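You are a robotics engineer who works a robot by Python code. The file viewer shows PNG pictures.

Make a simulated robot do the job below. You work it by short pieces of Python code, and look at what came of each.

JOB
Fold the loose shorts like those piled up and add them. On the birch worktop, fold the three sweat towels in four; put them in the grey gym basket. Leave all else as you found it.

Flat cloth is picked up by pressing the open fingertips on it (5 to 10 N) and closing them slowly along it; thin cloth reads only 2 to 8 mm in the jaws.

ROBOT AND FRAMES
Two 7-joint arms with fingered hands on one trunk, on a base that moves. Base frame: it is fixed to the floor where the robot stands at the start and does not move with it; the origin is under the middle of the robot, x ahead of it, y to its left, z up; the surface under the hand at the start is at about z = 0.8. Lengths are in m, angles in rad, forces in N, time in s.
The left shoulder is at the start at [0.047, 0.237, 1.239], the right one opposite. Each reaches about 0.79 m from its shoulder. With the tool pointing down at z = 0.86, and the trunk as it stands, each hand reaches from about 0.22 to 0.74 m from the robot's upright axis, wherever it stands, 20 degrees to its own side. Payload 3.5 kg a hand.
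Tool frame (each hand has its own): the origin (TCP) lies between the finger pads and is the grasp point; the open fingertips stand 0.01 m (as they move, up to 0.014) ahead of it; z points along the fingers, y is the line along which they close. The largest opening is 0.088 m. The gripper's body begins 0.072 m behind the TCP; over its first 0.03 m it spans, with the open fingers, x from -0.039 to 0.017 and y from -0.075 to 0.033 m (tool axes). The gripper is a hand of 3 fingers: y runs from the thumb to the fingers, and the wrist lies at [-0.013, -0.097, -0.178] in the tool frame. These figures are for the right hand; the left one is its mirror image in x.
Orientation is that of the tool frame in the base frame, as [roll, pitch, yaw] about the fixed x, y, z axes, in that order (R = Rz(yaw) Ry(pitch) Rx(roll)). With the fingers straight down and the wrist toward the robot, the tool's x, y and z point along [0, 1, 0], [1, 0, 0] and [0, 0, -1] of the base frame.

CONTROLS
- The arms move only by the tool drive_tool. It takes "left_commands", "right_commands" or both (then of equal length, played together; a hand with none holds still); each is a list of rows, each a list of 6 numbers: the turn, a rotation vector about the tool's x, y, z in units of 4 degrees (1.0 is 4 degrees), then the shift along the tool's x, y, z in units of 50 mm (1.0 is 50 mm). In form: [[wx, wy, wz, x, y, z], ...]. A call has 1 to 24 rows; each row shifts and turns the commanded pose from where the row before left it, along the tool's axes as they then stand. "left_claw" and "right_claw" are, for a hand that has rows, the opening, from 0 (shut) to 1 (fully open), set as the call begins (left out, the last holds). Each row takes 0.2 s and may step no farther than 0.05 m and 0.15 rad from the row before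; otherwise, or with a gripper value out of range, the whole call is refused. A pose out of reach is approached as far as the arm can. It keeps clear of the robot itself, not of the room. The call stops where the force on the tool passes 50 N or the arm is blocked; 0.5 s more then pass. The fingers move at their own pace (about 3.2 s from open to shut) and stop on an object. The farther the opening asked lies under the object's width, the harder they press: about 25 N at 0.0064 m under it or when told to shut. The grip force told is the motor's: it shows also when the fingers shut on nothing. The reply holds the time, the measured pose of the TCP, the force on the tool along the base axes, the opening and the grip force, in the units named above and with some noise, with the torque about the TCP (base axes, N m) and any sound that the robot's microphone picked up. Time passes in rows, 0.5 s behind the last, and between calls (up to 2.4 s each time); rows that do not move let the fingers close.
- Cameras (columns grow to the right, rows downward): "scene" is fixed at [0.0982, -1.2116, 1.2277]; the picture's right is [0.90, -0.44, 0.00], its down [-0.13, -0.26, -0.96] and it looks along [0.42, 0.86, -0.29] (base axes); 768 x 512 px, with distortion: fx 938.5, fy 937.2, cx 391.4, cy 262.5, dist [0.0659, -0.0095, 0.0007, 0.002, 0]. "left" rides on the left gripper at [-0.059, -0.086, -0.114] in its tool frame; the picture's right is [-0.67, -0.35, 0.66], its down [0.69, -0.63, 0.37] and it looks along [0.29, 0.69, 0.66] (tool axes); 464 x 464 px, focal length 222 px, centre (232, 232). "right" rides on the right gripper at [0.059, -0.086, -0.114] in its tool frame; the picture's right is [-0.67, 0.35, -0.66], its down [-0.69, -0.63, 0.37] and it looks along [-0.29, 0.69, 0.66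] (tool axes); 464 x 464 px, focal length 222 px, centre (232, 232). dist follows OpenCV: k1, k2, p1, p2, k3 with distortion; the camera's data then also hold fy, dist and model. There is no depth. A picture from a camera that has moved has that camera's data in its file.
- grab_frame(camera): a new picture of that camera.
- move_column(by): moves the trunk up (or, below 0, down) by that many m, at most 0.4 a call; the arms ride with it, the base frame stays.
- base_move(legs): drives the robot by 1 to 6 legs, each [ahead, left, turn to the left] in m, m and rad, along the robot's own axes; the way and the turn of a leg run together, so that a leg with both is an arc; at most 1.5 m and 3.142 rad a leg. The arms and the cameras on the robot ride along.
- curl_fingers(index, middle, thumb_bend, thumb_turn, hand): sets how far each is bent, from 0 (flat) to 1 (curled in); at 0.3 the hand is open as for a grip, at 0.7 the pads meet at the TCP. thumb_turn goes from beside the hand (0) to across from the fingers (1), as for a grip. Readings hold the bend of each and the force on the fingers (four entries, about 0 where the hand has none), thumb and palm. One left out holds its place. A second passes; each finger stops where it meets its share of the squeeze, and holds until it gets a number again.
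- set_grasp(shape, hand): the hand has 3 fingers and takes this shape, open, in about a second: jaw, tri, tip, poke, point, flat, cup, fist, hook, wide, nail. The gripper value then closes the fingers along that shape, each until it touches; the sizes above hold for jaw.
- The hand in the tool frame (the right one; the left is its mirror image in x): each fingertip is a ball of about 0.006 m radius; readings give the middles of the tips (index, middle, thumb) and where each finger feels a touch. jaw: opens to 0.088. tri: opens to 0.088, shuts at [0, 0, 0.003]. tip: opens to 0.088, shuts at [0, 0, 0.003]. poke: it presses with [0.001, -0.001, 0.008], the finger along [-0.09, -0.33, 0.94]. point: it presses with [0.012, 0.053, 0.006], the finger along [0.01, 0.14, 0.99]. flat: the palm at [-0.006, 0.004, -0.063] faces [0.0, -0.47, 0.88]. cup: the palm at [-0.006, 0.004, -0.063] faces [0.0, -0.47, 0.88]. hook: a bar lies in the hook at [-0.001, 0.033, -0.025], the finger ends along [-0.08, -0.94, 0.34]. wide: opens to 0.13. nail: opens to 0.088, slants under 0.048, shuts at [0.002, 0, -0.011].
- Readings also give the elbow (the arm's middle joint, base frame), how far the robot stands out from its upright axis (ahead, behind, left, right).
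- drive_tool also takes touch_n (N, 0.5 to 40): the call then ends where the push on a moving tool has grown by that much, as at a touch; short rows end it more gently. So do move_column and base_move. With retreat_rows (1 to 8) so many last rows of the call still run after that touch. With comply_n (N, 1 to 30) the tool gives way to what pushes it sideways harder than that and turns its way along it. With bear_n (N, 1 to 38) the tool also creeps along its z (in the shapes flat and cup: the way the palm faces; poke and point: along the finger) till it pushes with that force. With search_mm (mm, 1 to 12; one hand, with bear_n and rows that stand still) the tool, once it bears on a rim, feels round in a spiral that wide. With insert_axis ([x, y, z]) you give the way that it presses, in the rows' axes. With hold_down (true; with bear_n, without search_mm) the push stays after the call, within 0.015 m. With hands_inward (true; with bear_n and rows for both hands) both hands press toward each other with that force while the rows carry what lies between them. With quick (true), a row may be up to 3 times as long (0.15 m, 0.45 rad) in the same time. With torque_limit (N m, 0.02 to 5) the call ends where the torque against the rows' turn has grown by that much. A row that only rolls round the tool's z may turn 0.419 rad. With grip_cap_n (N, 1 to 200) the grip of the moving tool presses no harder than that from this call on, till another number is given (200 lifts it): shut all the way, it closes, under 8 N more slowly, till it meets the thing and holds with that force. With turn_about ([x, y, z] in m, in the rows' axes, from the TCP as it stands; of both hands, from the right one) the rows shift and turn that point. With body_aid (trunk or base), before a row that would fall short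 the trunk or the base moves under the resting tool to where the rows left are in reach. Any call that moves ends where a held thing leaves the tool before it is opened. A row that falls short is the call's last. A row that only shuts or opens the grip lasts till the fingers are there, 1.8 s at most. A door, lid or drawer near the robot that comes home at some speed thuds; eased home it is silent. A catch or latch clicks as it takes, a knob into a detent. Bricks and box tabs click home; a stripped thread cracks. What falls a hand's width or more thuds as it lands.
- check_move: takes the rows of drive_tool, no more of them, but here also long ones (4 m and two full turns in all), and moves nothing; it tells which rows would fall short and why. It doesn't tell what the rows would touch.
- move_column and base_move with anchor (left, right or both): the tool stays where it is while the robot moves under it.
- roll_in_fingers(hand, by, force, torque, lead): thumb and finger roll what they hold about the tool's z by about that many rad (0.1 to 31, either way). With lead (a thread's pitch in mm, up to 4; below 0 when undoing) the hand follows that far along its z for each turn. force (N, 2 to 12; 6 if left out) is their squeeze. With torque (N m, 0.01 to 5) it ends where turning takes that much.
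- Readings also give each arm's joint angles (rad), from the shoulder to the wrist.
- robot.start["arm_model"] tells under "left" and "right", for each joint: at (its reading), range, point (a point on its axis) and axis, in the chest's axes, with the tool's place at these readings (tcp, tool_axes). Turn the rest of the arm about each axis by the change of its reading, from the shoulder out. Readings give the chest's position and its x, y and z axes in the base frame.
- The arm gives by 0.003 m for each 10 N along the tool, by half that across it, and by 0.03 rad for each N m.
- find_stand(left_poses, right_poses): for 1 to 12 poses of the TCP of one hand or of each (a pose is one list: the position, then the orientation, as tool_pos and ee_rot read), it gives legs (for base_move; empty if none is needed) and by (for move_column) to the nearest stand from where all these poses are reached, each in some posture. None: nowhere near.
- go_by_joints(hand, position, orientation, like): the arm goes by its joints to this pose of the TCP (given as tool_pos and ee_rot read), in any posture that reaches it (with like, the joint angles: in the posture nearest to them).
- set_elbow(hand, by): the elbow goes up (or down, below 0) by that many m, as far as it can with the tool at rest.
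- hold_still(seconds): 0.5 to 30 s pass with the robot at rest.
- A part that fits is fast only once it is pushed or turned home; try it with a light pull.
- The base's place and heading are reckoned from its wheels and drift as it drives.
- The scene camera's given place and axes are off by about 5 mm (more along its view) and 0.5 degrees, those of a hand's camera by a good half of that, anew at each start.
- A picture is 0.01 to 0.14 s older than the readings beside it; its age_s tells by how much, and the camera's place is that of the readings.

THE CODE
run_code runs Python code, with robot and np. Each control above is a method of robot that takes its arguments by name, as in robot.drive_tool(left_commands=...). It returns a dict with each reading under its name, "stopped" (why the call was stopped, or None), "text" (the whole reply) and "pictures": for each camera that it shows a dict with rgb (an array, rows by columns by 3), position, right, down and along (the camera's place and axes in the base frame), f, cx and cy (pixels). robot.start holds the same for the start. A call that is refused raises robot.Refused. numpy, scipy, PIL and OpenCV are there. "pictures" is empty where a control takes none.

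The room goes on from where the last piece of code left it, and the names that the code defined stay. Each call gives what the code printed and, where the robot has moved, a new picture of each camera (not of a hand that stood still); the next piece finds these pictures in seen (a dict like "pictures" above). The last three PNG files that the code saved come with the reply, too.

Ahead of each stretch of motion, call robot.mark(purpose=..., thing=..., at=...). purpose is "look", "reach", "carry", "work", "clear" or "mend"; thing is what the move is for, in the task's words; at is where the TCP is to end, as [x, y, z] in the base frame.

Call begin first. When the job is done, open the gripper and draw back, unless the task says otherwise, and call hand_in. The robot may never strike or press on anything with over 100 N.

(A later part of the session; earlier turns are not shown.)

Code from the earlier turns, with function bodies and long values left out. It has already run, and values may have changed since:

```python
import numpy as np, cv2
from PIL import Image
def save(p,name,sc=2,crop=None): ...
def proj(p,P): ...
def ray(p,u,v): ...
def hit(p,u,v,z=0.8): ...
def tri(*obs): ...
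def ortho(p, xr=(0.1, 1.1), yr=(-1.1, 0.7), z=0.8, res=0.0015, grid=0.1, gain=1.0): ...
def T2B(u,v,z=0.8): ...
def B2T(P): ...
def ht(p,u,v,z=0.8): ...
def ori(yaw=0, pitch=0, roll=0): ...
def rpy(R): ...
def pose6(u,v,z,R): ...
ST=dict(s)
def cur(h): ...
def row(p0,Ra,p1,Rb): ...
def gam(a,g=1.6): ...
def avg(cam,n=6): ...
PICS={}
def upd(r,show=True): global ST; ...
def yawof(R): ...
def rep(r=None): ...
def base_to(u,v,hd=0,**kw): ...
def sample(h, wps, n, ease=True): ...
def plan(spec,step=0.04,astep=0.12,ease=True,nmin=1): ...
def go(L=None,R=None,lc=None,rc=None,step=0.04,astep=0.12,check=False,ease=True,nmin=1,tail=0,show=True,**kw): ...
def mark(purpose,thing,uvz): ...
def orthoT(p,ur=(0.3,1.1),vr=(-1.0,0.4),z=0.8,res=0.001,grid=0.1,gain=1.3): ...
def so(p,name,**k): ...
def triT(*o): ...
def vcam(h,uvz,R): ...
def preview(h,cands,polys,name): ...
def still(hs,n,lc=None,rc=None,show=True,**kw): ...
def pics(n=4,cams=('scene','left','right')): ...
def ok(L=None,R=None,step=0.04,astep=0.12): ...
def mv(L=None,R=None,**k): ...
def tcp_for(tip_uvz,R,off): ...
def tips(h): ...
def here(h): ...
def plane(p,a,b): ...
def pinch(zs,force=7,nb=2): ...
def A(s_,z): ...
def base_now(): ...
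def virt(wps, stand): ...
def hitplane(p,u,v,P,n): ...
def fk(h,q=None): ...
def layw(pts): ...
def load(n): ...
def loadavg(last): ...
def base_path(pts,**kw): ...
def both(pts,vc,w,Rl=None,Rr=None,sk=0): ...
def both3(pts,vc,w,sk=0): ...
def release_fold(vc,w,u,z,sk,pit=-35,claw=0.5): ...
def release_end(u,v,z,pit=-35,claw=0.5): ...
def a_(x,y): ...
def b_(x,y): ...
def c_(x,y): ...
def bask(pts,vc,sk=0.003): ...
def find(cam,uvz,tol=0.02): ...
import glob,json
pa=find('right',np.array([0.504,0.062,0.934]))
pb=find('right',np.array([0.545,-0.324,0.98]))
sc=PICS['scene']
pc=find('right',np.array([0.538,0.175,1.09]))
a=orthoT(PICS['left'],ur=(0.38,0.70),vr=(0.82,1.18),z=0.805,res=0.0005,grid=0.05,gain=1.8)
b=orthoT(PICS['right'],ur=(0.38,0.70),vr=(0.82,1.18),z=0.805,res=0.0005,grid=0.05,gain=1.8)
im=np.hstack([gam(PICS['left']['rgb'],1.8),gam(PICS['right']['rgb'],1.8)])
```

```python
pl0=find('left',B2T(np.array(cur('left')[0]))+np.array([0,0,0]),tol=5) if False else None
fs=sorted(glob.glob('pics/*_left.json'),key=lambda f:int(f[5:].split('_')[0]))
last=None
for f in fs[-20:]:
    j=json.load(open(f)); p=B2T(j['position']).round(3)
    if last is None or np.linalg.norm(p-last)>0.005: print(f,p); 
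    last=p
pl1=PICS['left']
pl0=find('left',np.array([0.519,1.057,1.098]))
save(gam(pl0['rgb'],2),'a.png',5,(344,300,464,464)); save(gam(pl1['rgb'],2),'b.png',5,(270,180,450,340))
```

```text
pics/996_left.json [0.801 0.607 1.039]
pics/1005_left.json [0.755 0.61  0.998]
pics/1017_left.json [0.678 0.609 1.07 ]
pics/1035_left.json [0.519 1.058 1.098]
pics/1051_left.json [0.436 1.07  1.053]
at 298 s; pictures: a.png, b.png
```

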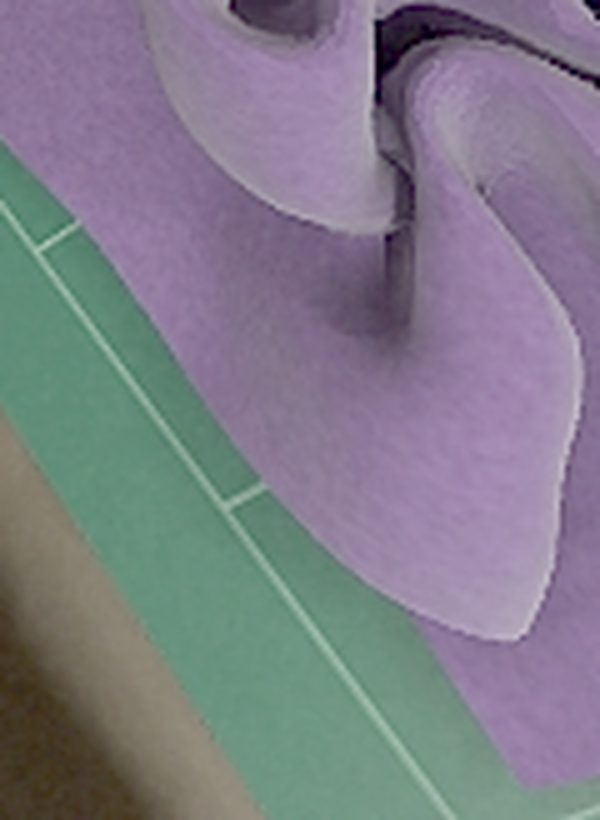

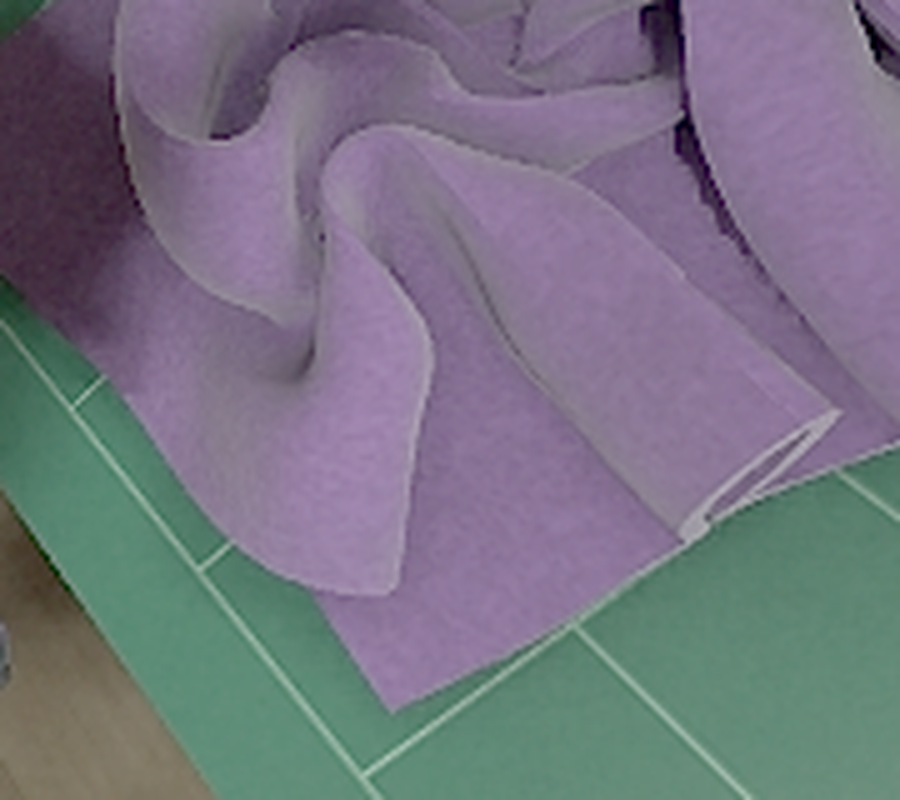

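```python
print('tip',triT((pl0,344+522/5,300+638/5),(pl1,270+393/5,180+592/5)))
print('shoulder',triT((pl0,344+581/5,300+360/5),(pl1,270+431/5,180+348/5)))
print('corner',triT((pl0,344+527/5,300+787/5),(pl1,270+394/5,180+712/5)))
print('grid',triT((pl0,344+229/5,300+508/5),(pl1,270+203/5,180+568/5)))
print('near pleat',ht(pl1,270+688/5,180+540/5,0.803))
pr1=PICS['right']
print('near right',ht(pr1,114,322,0.804),ht(pr1,30,300,0.804),ht(pr1,150,240,0.804))
```

```text
tip (array([0.4822, 1.1004, 0.8019]), [0.0004, 0.0004])
shoulder (array([0.5084, 1.0626, 0.8207]), [0.0005, 0.0005])
corner (array([0.4664, 1.1165, 0.7934]), [0.0001, 0.0001])
grid (array([0.5108, 1.1304, 0.7917]), [0.0003, 0.0003])
near pleat [0.461 1.056 0.803]
near right [0.465 0.879 0.804] [0.445 0.943 0.804] [0.551 0.906 0.804]
at 298 s; pictures: none, as the robot has not moved
```

```python
yl=10; d=np.array([np.cos(np.radians(yl)),np.sin(np.radians(yl))])
th=np.array([0.474,1.093]); c=th+0.0285*d
print(c)
L=[((c[0],c[1]+0.004,0.87),ori(yl,0)),((c[0],c[1],0.83),ori(yl,1.5))]
R=[((0.488,0.895,0.88),ori(10,0)),((0.482,0.905,0.845),ori(17,4))]
print(ok(L,R))
print(ok(L+[((0.468,1.093,0.812),ori(0,4))],R+[((0.482,0.905,0.812),ori(17,4))]))
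print(tips('left'),here('left'))
```

```text
[0.50206702 1.09794897]
True
True
[[0.535  1.1248 0.9251]
 [0.5344 1.1379 0.9253]
 [0.484  1.1293 0.9298]] [0.50994937 1.12889357 0.9303    ]
at 298 s; pictures: scene
```

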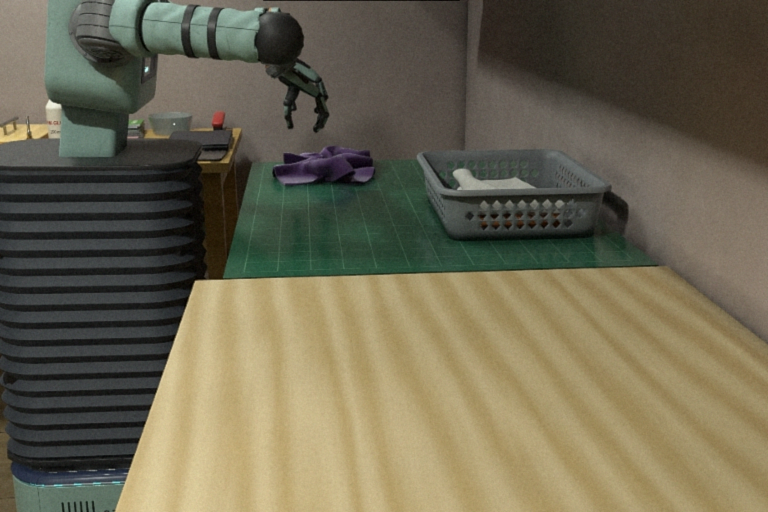

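```python
mark('reach','purple sweat towel',(c[0],c[1],0.83))
mv(L=L,R=R,lc=0.5,rc=0.45,step=0.025)
pics(4,('left','right'))
print(tips('left'),tips('right'))
def drawtips(cam,h,img,ur,vr,res):
    for t in tips(h):
        cv2.circle(img,(int((vr[1]-t[1])/res),int((ur[1]-t[0])/res)),int(0.006/res),(255,255,0),1)
    return img
ur=(0.41,0.62);res=0.0003
a=drawtips('left','left',orthoT(PICS['left'],ur=ur,vr=(0.98,1.17),z=0.803,res=res,grid=0.02,gain=2),ur,(0.98,1.17),res)
b=drawtips('right','right',orthoT(PICS['right'],ur=ur,vr=(0.83,1.02),z=0.803,res=res,grid=0.02,gain=2),ur,(0.83,1.02),res)
Image.fromarray(np.hstack([a,b])).save('b.png')
im=np.hstack([gam(PICS['left']['rgb'],1.8),gam(PICS['right']['rgb'],1.8)]); save(im,'c.png',1.6)
```

```text
l uvz [0.5015 1.0983 0.8297] yaw 10 zdir [ 0.02  0.   -1.  ] F [0.5 1.3 1.7] open 0.0432 grip 0.0 elb [0.29 1.36 0.99]
r uvz [0.4821 0.9049 0.8451] yaw 17 zdir [ 0.07  0.02 -1.  ] F [ 1.3 -1.9  2.2] open 0.0396 grip 0.0 elb [0.46 0.59 1.04]
[[0.5297 1.0977 0.8272]
 [0.5273 1.1116 0.828 ]
 [0.4746 1.0932 0.8263]] [[0.5044 0.9165 0.8441]
 [0.5098 0.905  0.8438]
 [0.457  0.8968 0.841 ]]
at 299 s; pictures: scene, right, left, b.png, c.png
```

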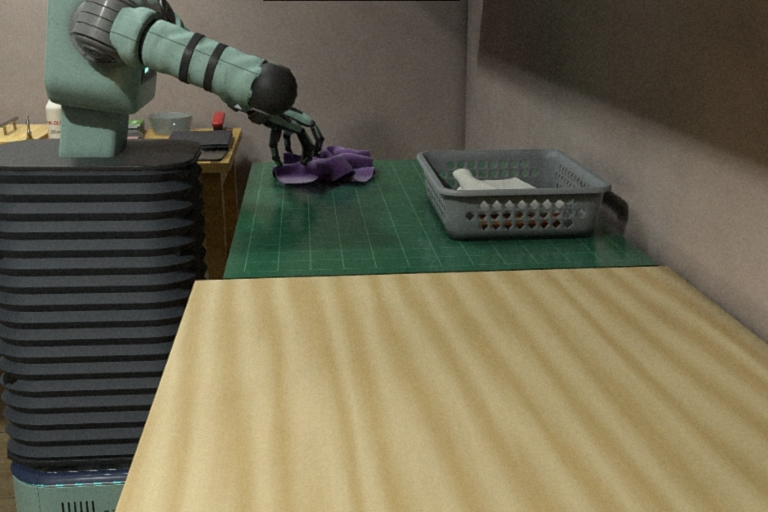

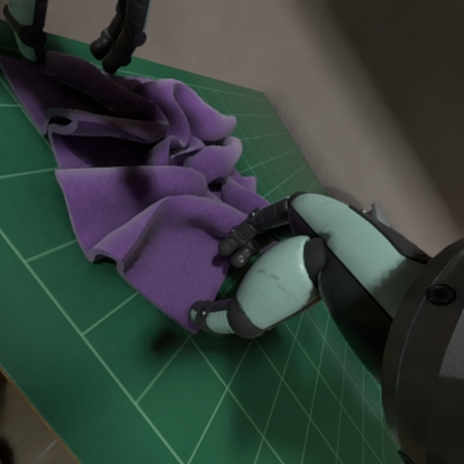

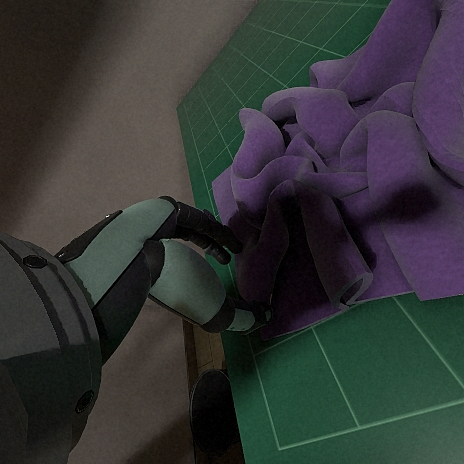

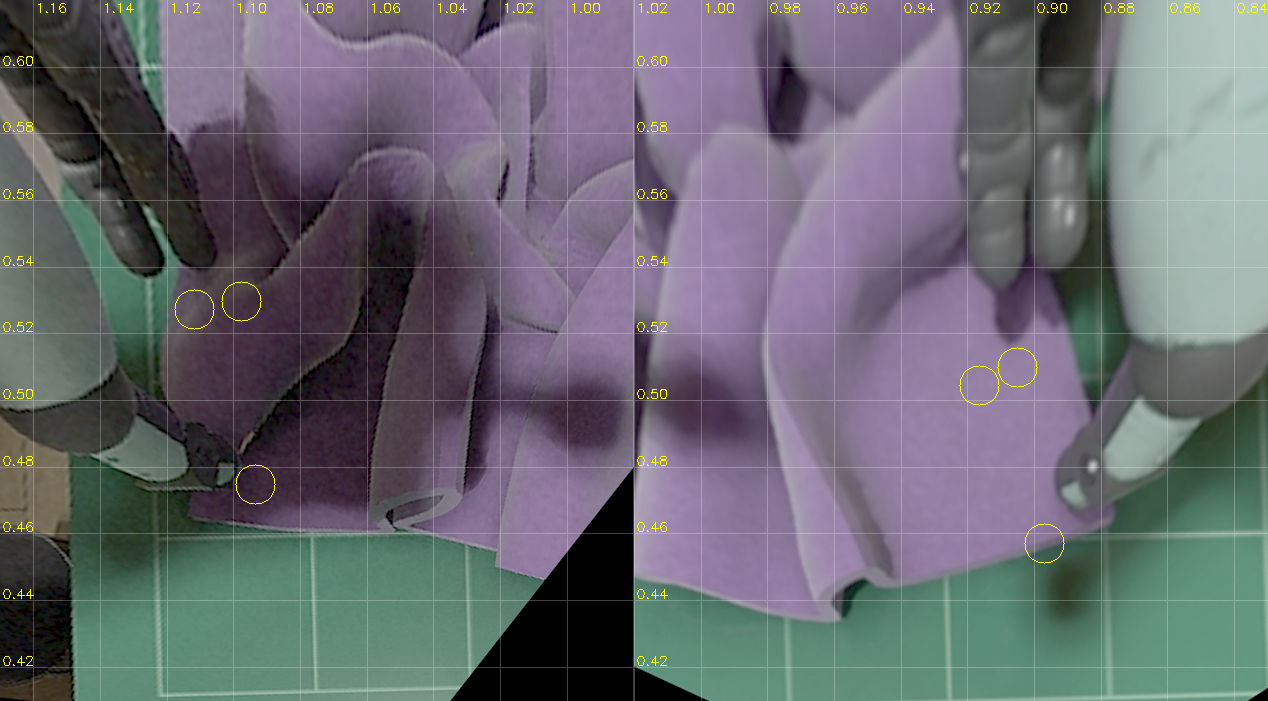

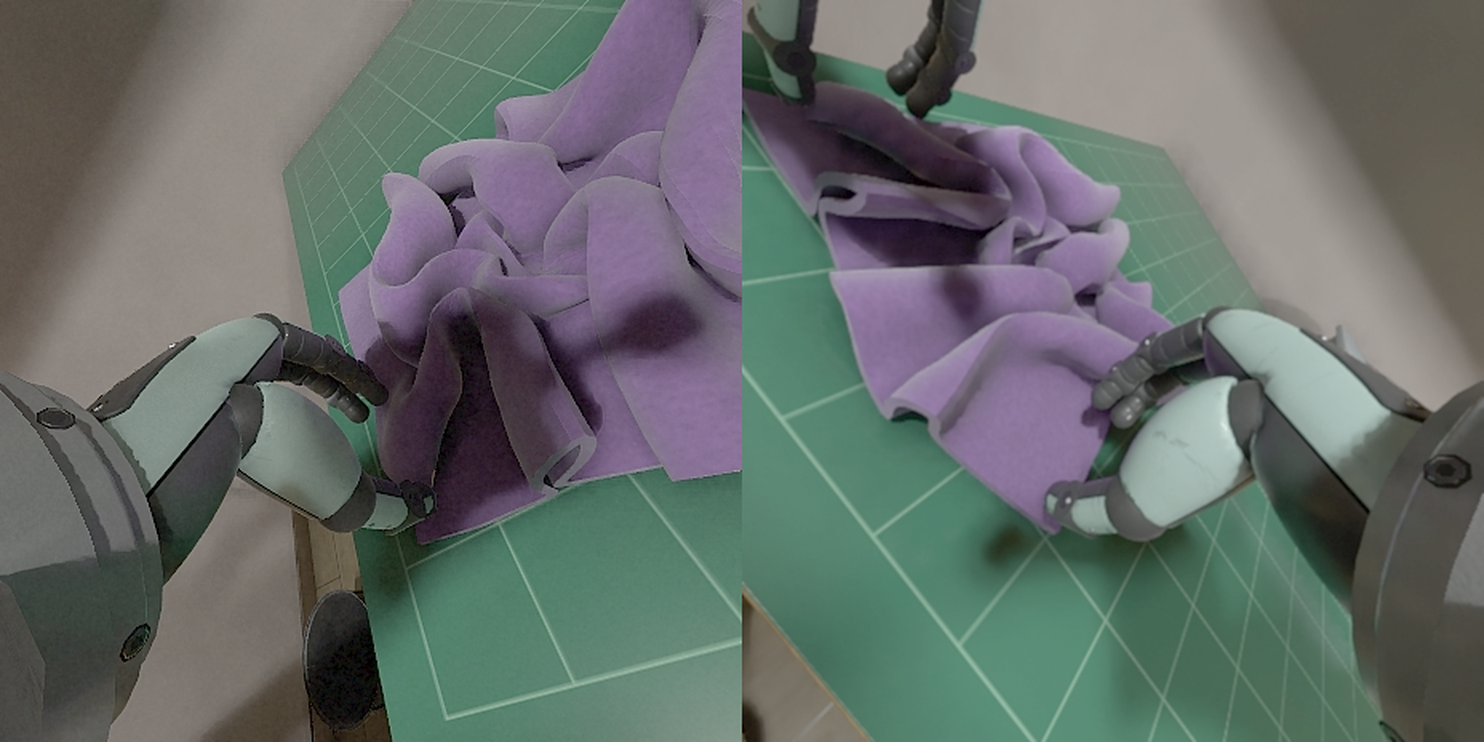

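```python
mark('work','purple sweat towel',(0.502,1.098,0.8125))
go(L=[((0.502,1.098,0.8125),ori(10,1.5))],step=0.012)
print(ST['left_finger forces'])
still(('left',),3,bear_n=6)
print(ST['left_finger forces'],tips('left'))
```

```text
l uvz [0.502  1.0979 0.8136] yaw 10 zdir [ 0.02  0.   -1.  ] F [0.5 0.7 3.2] open 0.0434 grip 0.0 elb [0.28 1.35 0.98]
r uvz [0.4819 0.9047 0.8454] yaw 17 zdir [ 0.07  0.02 -1.  ] F [ 1.3 -1.9  2.2] open 0.0396 grip 0.0 elb [0.46 0.59 1.04]
[0.0, 0.0, 0.0, 0.0, 0.0, 0.0]
l uvz [0.5021 1.0976 0.8133] yaw 10 zdir [ 0.02  0.   -1.  ] F [-0.5  0.   6.5] open 0.0434 grip 0.0 elb [0.28 1.35 0.98]
r uvz [0.482  0.9045 0.8452] yaw 17 zdir [ 0.07  0.02 -1.  ] F [ 1.2 -1.8  2.2] open 0.0396 grip 0.1 elb [0.46 0.59 1.04]
[0.0, 0.0, 0.1, 0.1, 0.0, 0.0] [[0.5307 1.0968 0.8107]
 [0.5278 1.112  0.8109]
 [0.4748 1.0933 0.8102]]
at 301 s; pictures: scene, left
```

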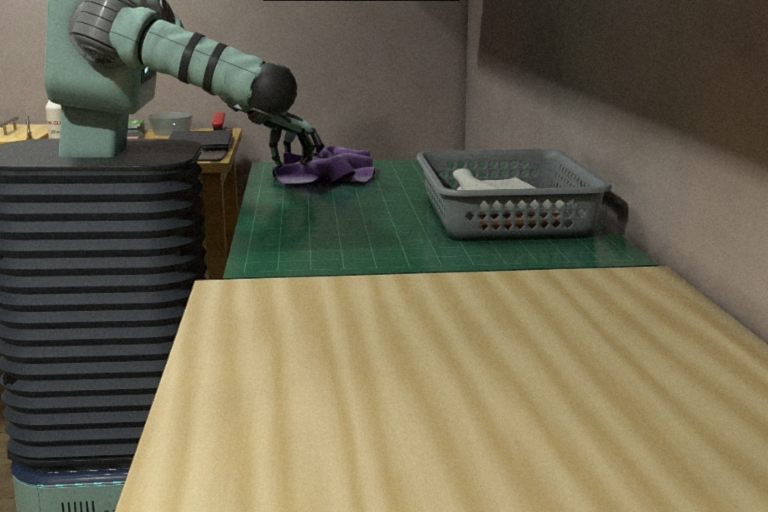

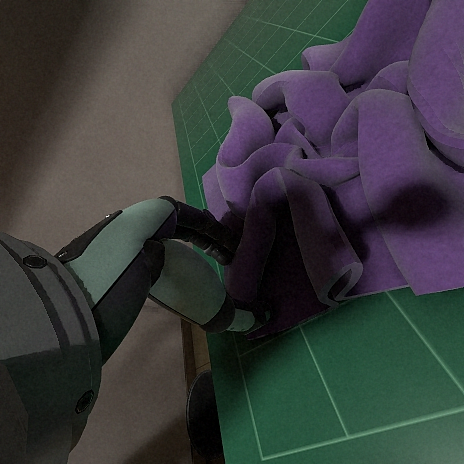

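```python
still(('left',),6,lc=1.0,bear_n=7)
print(tips('left'))
pics(4,('left','right'))
a=drawtips('left','left',orthoT(PICS['left'],ur=ur,vr=(0.98,1.17),z=0.803,res=res,grid=0.02,gain=2.2),ur,(0.98,1.17),res)
Image.fromarray(a).save('b.png')
im=np.hstack([gam(PICS['left']['rgb'],2),gam(PICS['right']['rgb'],2)]); save(im,'c.png',1.6)
```

```text
l uvz [0.5031 1.0977 0.809 ] yaw 10 zdir [ 0.04  0.   -1.  ] F [1.8 0.8 7. ] open 0.083 grip 0.1 elb [0.28 1.35 0.98]
r uvz [0.4821 0.9046 0.8452] yaw 17 zdir [ 0.07  0.02 -1.  ] F [ 1.2 -1.9  2.3] open 0.0396 grip 0.2 elb [0.46 0.59 1.04]
[[0.5519 1.1011 0.8087]
 [0.5522 1.1157 0.8087]
 [0.453  1.0888 0.8061]]
at 303 s; pictures: scene, left, b.png, c.png
```

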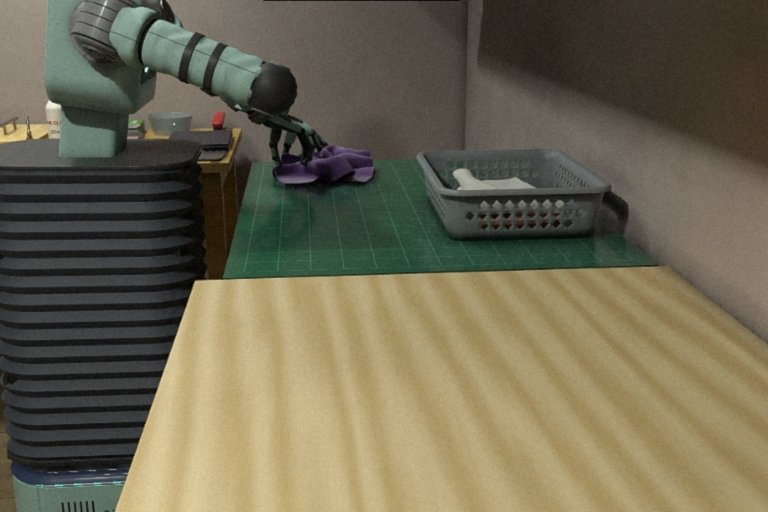

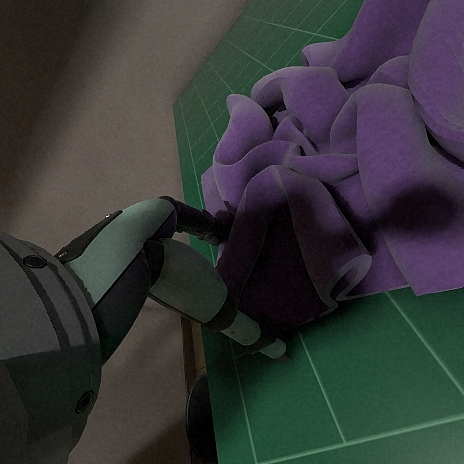

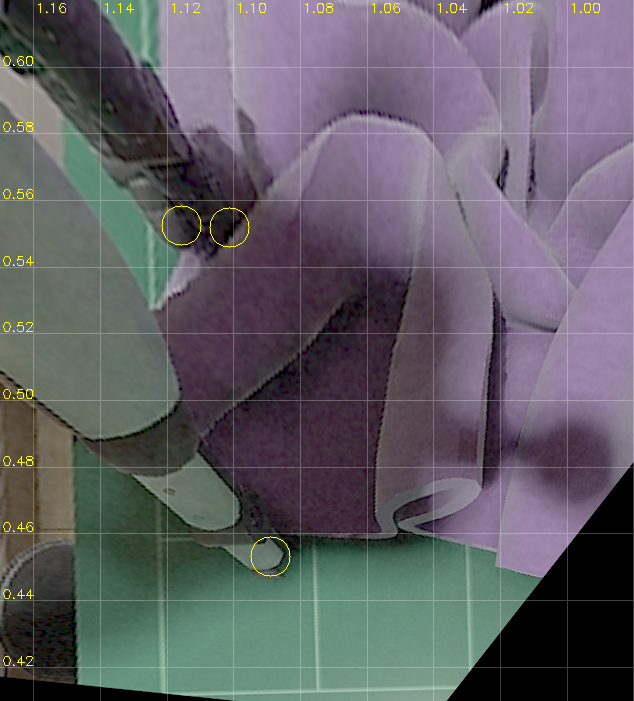

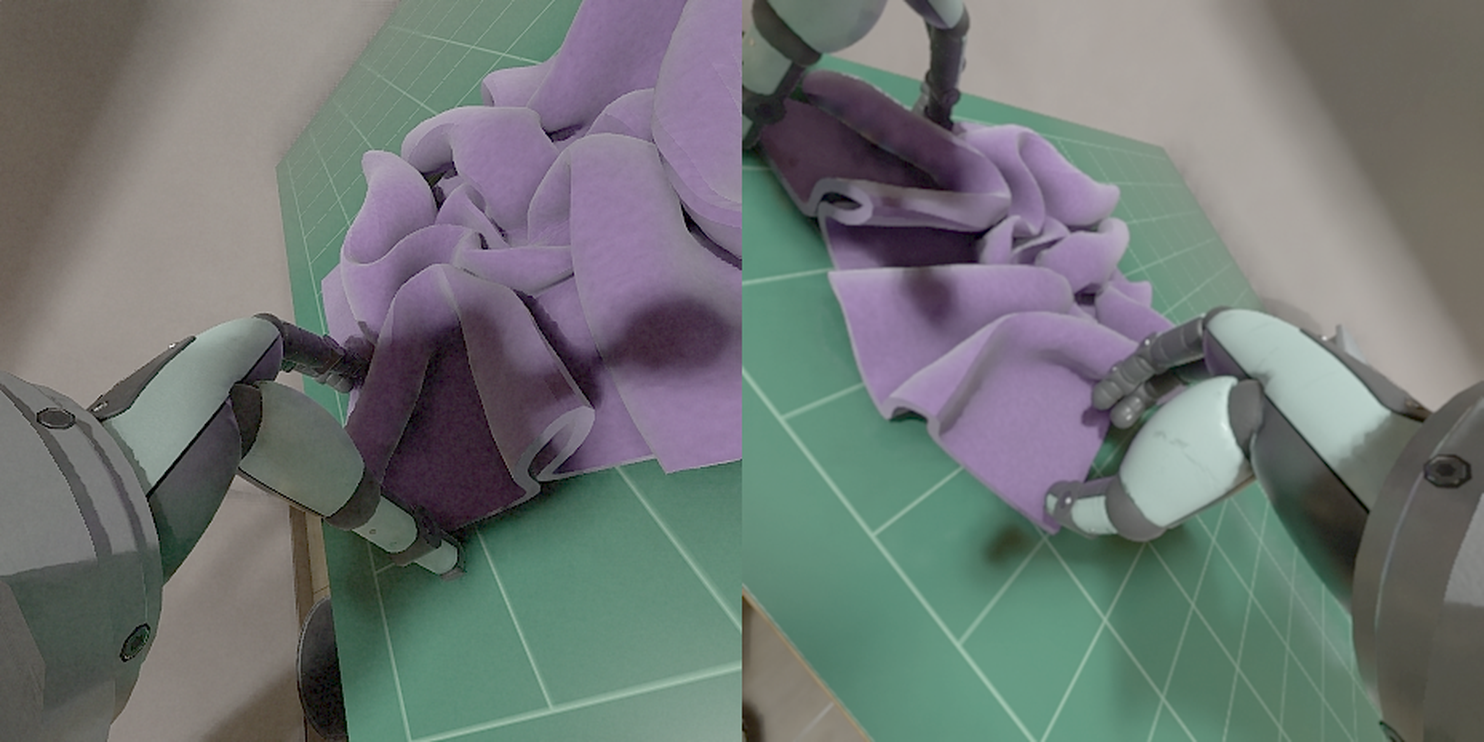

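```python
mark('reach','purple sweat towel',(0.455,1.09,0.835))
mv(L=[((0.503,1.098,0.85),ori(10,1.5)),((0.47,1.093,0.858),ori(4,3)),((0.452,1.09,0.84),ori(0,5))],lc=0.38,step=0.014)
pics(4,('left','right'))
print(tips('left'))
a=drawtips('left','left',orthoT(PICS['left'],ur=ur,vr=(0.98,1.17),z=0.803,res=res,grid=0.02,gain=2.2),ur,(0.98,1.17),res)
b=drawtips('left','left',orthoT(PICS['right'],ur=ur,vr=(0.98,1.17),z=0.803,res=res,grid=0.02,gain=2.2),ur,(0.98,1.17),res)
Image.fromarray(np.hstack([a,b])).save('b.png')
im=np.hstack([gam(PICS['left']['rgb'],2),gam(PICS['right']['rgb'],2)]); save(im,'c.png',1.6)
```

```text
CHECK: left hand would fall short: row 6, 7, 8 (row 6: joint 4 at its end (1 is at the shoulder); short by 0.003 m and 0.0 rad; the last pose is in reach with the trunk moved by 0.05 m; with body_aid the robot looks for a place from which the rows are in reach)
Traceback (most recent call last):
  File "code121", line 2, in <module>
    mv(L=[((0.503,1.098,0.85),ori(10,1.5)),((0.47,1.093,0.858),ori(4,3)),((0.452,1.09,0.84),ori(0,5))],lc=0.38,step=0.014)
    ~~^^^^^^^^^^^^^^^^^^^^^^^^^^^^^^^^^^^^^^^^^^^^^^^^^^^^^^^^^^^^^^^^^^^^^^^^^^^^^^^^^^^^^^^^^^^^^^^^^^^^^^^^^^^^^^^^^^^^
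  File "code19", line 23, in mv
    if not ok(L,R,k.get('step',0.04),k.get('astep',0.12)): raise RuntimeError('not in reach; nothing moved')
                                                           ^^^^^^^^^^^^^^^^^^^^^^^^^^^^^^^^^^^^^^^^^^^^^^^^^
RuntimeError: not in reach; nothing moved
at 303 s; pictures: scene
```

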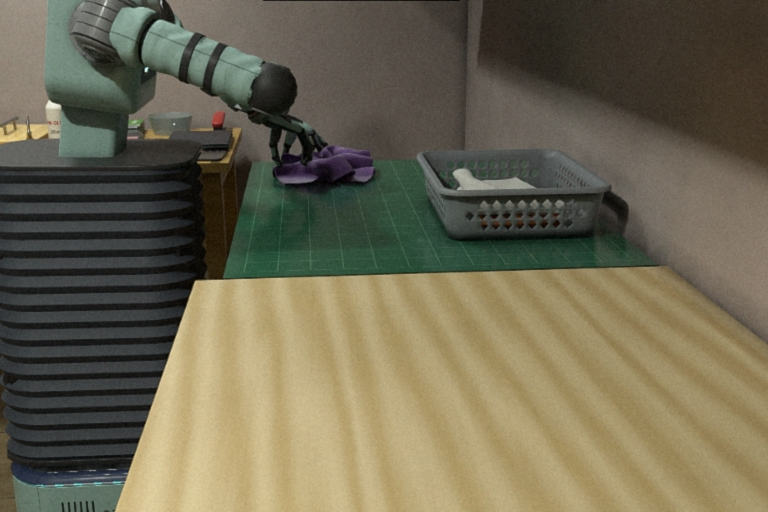

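```python
mark('reach','purple sweat towel',(0.452,1.09,0.84))
upd(robot.move_column(by=0.05))
mv(L=[((0.475,1.093,0.858),ori(4,2)),((0.453,1.09,0.84),ori(0,4))],R=[((0.482,0.905,0.865),ori(17,4)),((0.483,0.905,0.84),ori(17,4))],lc=0.38,step=0.014)
pics(4,('left','right'))
print(tips('left'))
a=drawtips('left','left',orthoT(PICS['left'],ur=ur,vr=(0.98,1.17),z=0.803,res=res,grid=0.02,gain=2.2),ur,(0.98,1.17),res)
b=drawtips('left','left',orthoT(PICS['right'],ur=ur,vr=(0.98,1.17),z=0.803,res=res,grid=0.02,gain=2.2),ur,(0.98,1.17),res)
Image.fromarray(np.hstack([a,b])).save('b.png')
im=np.hstack([gam(PICS['left']['rgb'],2),gam(PICS['right']['rgb'],2)]); save(im,'c.png',1.6)
```

```text
l uvz [0.502  1.0981 0.8556] yaw 10 zdir [ 0.03  0.01 -1.  ] F [1.  1.5 0.9] open 0.0814 grip 0.1 elb [0.21 1.28 0.94]
r uvz [0.4821 0.9041 0.895 ] yaw 17 zdir [ 0.07  0.02 -1.  ] F [ 1.2 -1.1  0.4] open 0.0396 grip 0.1 elb [0.36 0.59 0.97]
l uvz [0.453  1.0891 0.8405] yaw 0 zdir [ 0.07 -0.   -1.  ] F [0.7 1.4 0.4] open 0.0324 grip 0.0 elb [0.16 1.31 0.95]
r uvz [0.483  0.9054 0.8398] yaw 17 zdir [ 0.06  0.02 -1.  ] F [1.5 0.2 1.5] open 0.0396 grip 0.1 elb [0.35 0.58 0.96]
[[0.4756 1.0843 0.838 ]
 [0.4753 1.0982 0.8386]
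 [0.43   1.0893 0.8364]]
at 306 s; pictures: scene, right, left, b.png, c.png
```

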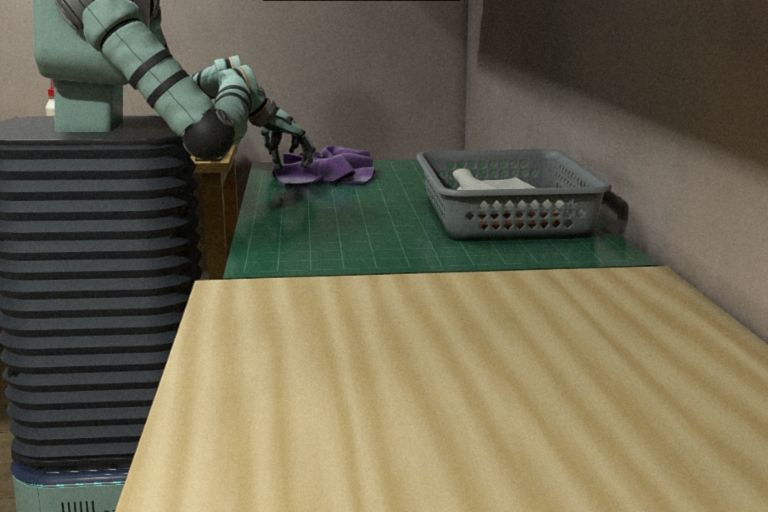

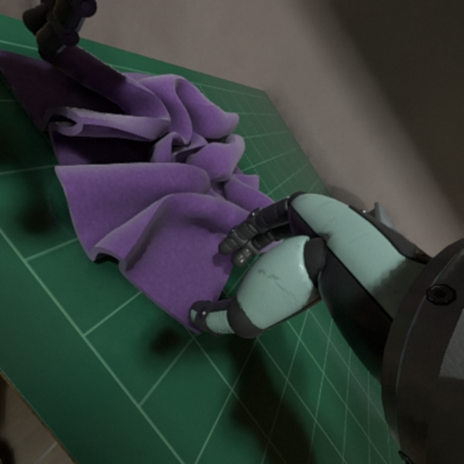

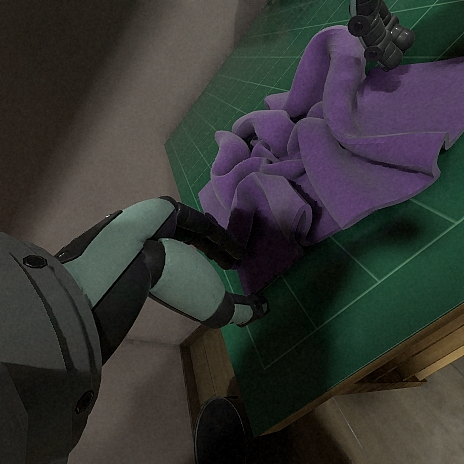

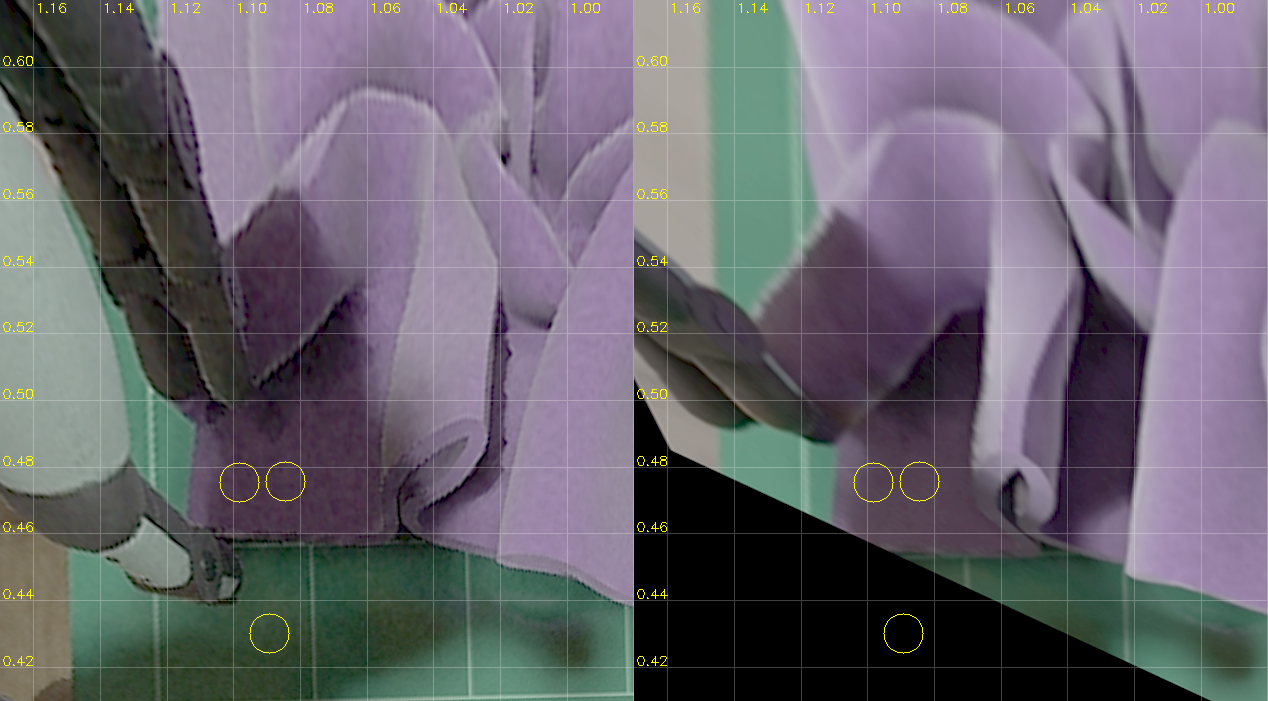

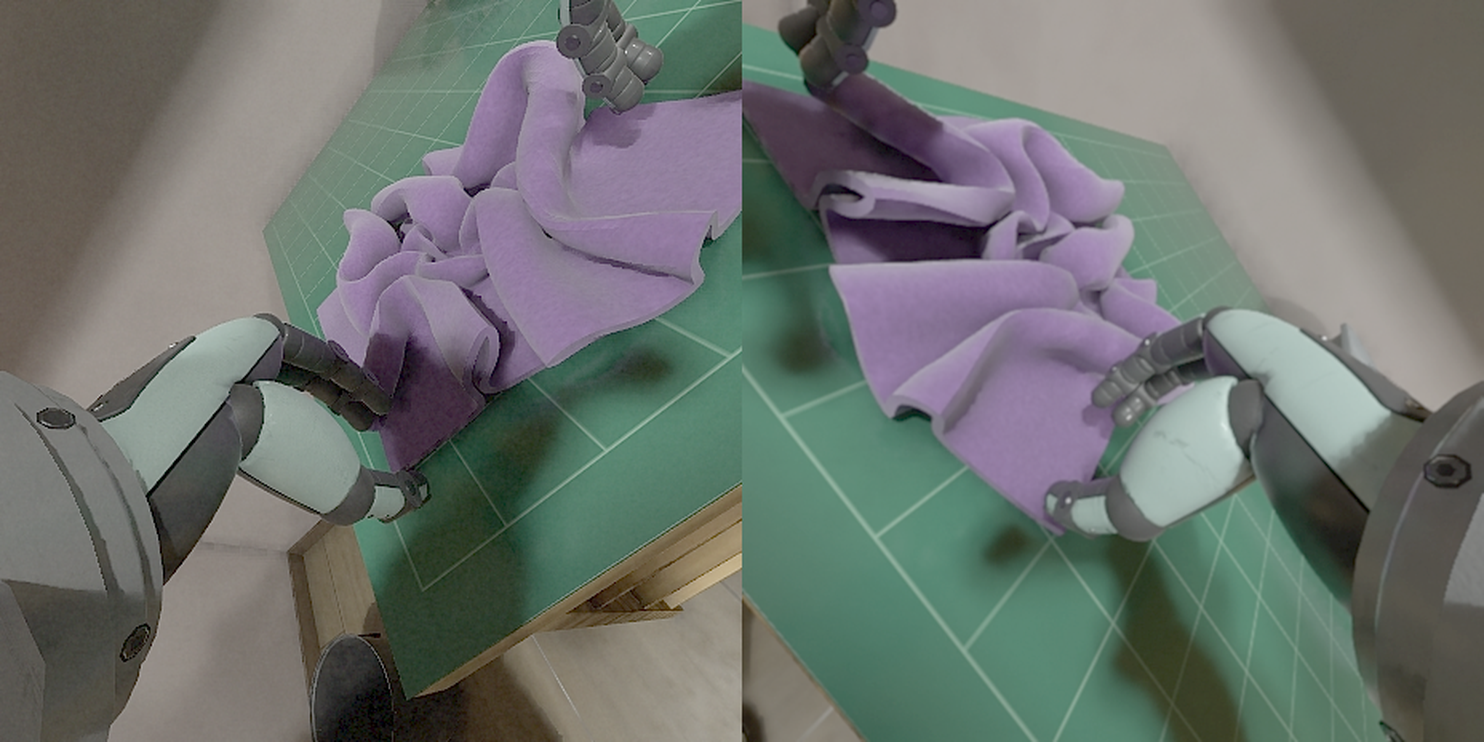

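```python
mark('reach','purple sweat towel',(0.474,1.09,0.812))
mv(L=[((0.461,1.09,0.821),ori(0,4)),((0.474,1.09,0.8165),ori(0,4))],R=[((0.483,0.904,0.828),ori(17,4)),((0.483,0.904,0.819),ori(17,4))],step=0.012,show=False)
pinch({'left':(0.474,1.09,0.8118),'right':(0.483,0.904,0.8122)})
pics(3,('left','right'))
im=np.hstack([gam(PICS['left']['rgb'],2.2),gam(PICS['right']['rgb'],2)]); save(im,'c.png',1.6)
save(gam(PICS['right']['rgb'],2.2),'a.png',5,(0,0,170,170))
```

```text
fz [3.1, 1.9] [np.float64(0.8129), np.float64(0.8129)]
fz [6.3, 7.3] [np.float64(0.8122), np.float64(0.8121)]
l uvz [0.4742 1.0888 0.812 ] yaw 0 zdir [ 0.07 -0.   -1.  ] F [0.7 0.8 7.7] open 0.0043 grip 25.1 elb [0.17 1.31 0.95]
r uvz [0.4846 0.904  0.8121] yaw 17 zdir [ 0.07  0.02 -1.  ] F [ 2.3 -1.4  7.3] open 0.0055 grip 24.8 elb [0.34 0.58 0.96]
t 311.9
at 312 s; pictures: scene, right, left, c.png, a.png
```

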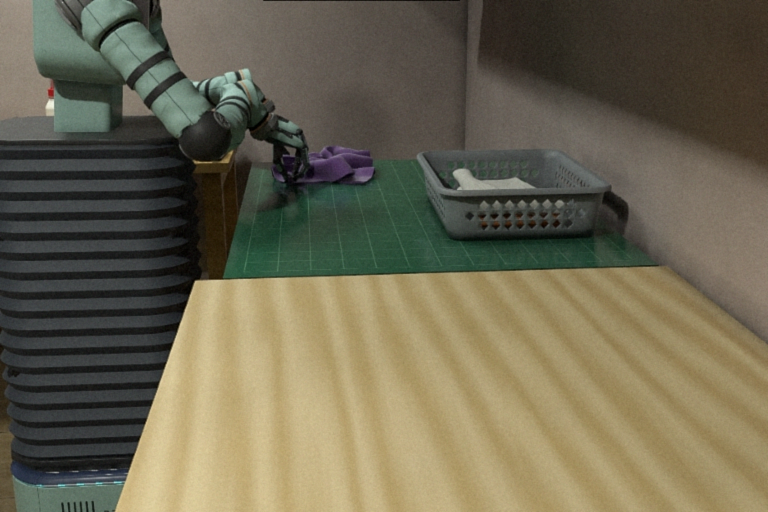

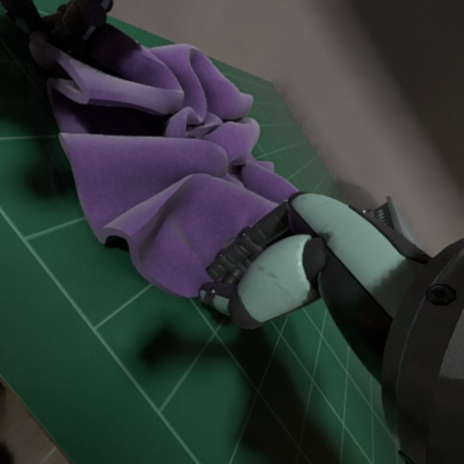

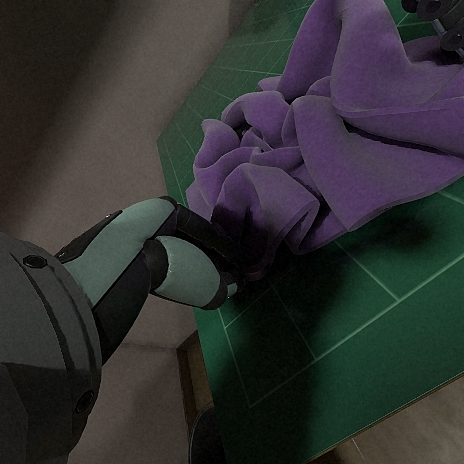

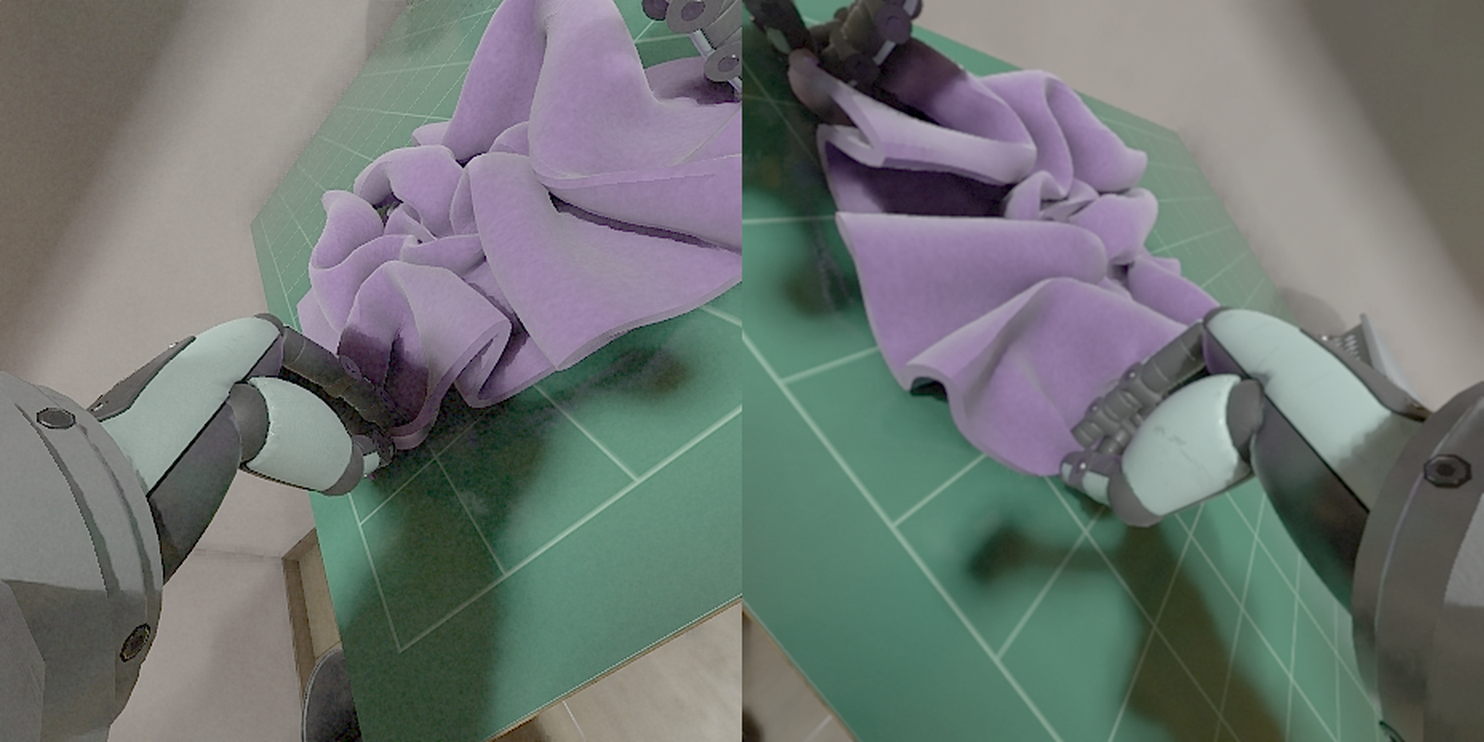

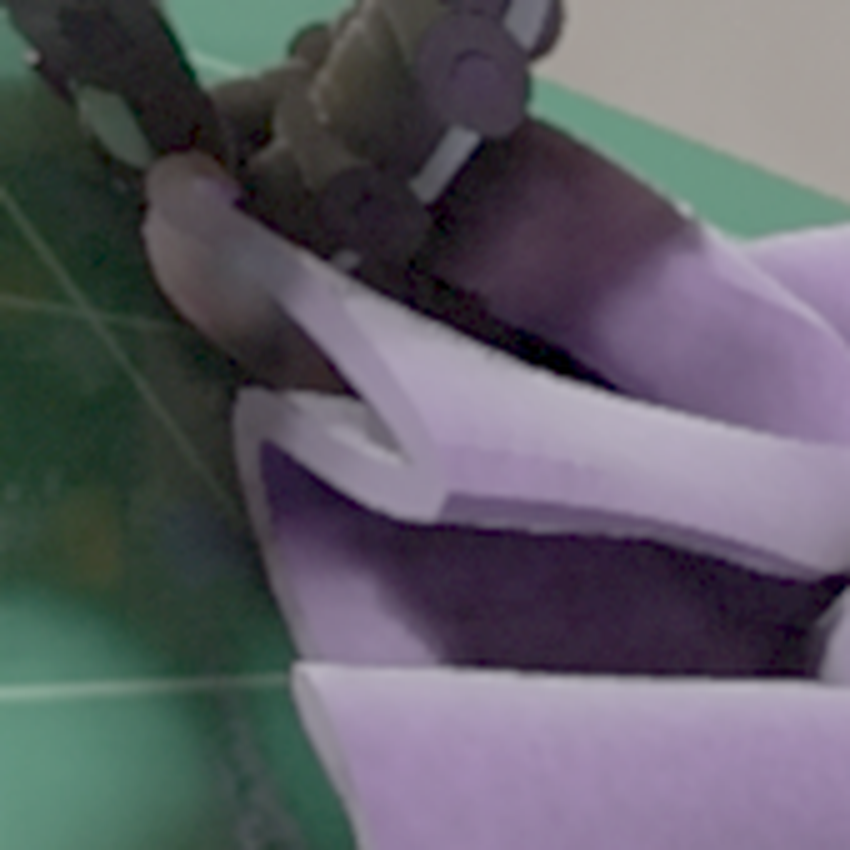

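```python
mark('carry','purple sweat towel',(0.60,1.12,1.11))
mv(L=[((0.482,1.09,0.85),ori(0,2)),((0.53,1.10,0.95),ori(0,0)),((0.60,1.115,1.11),ori(0,0))],
   R=[((0.488,0.89,0.85),ori(14,2)),((0.53,0.84,0.95),ori(6,0)),((0.60,0.78,1.11),ori(0,0))],step=0.025)
pics(3)
save(PICS['scene'],'a.png',3,(200,0,480,240))
im=np.hstack([gam(PICS['left']['rgb'],2),gam(PICS['right']['rgb'],2)]); save(im,'c.png',1.6)
```

```text
l uvz [0.6006 1.114  1.1074] yaw 0 zdir [-0.  0. -1.] F [-0.3  0.9 -0.2] open 0.0024 grip 25.7 elb [0.37 1.31 1.11]
r uvz [0.5982 0.7814 1.1078] yaw -0 zdir [ 0.01 -0.   -1.  ] F [ 1.2 -1.5 -0.6] open 0.0002 grip 24.5 elb [0.44 0.52 1.15]
at 316 s; pictures: scene, right, left, a.png, c.png
```

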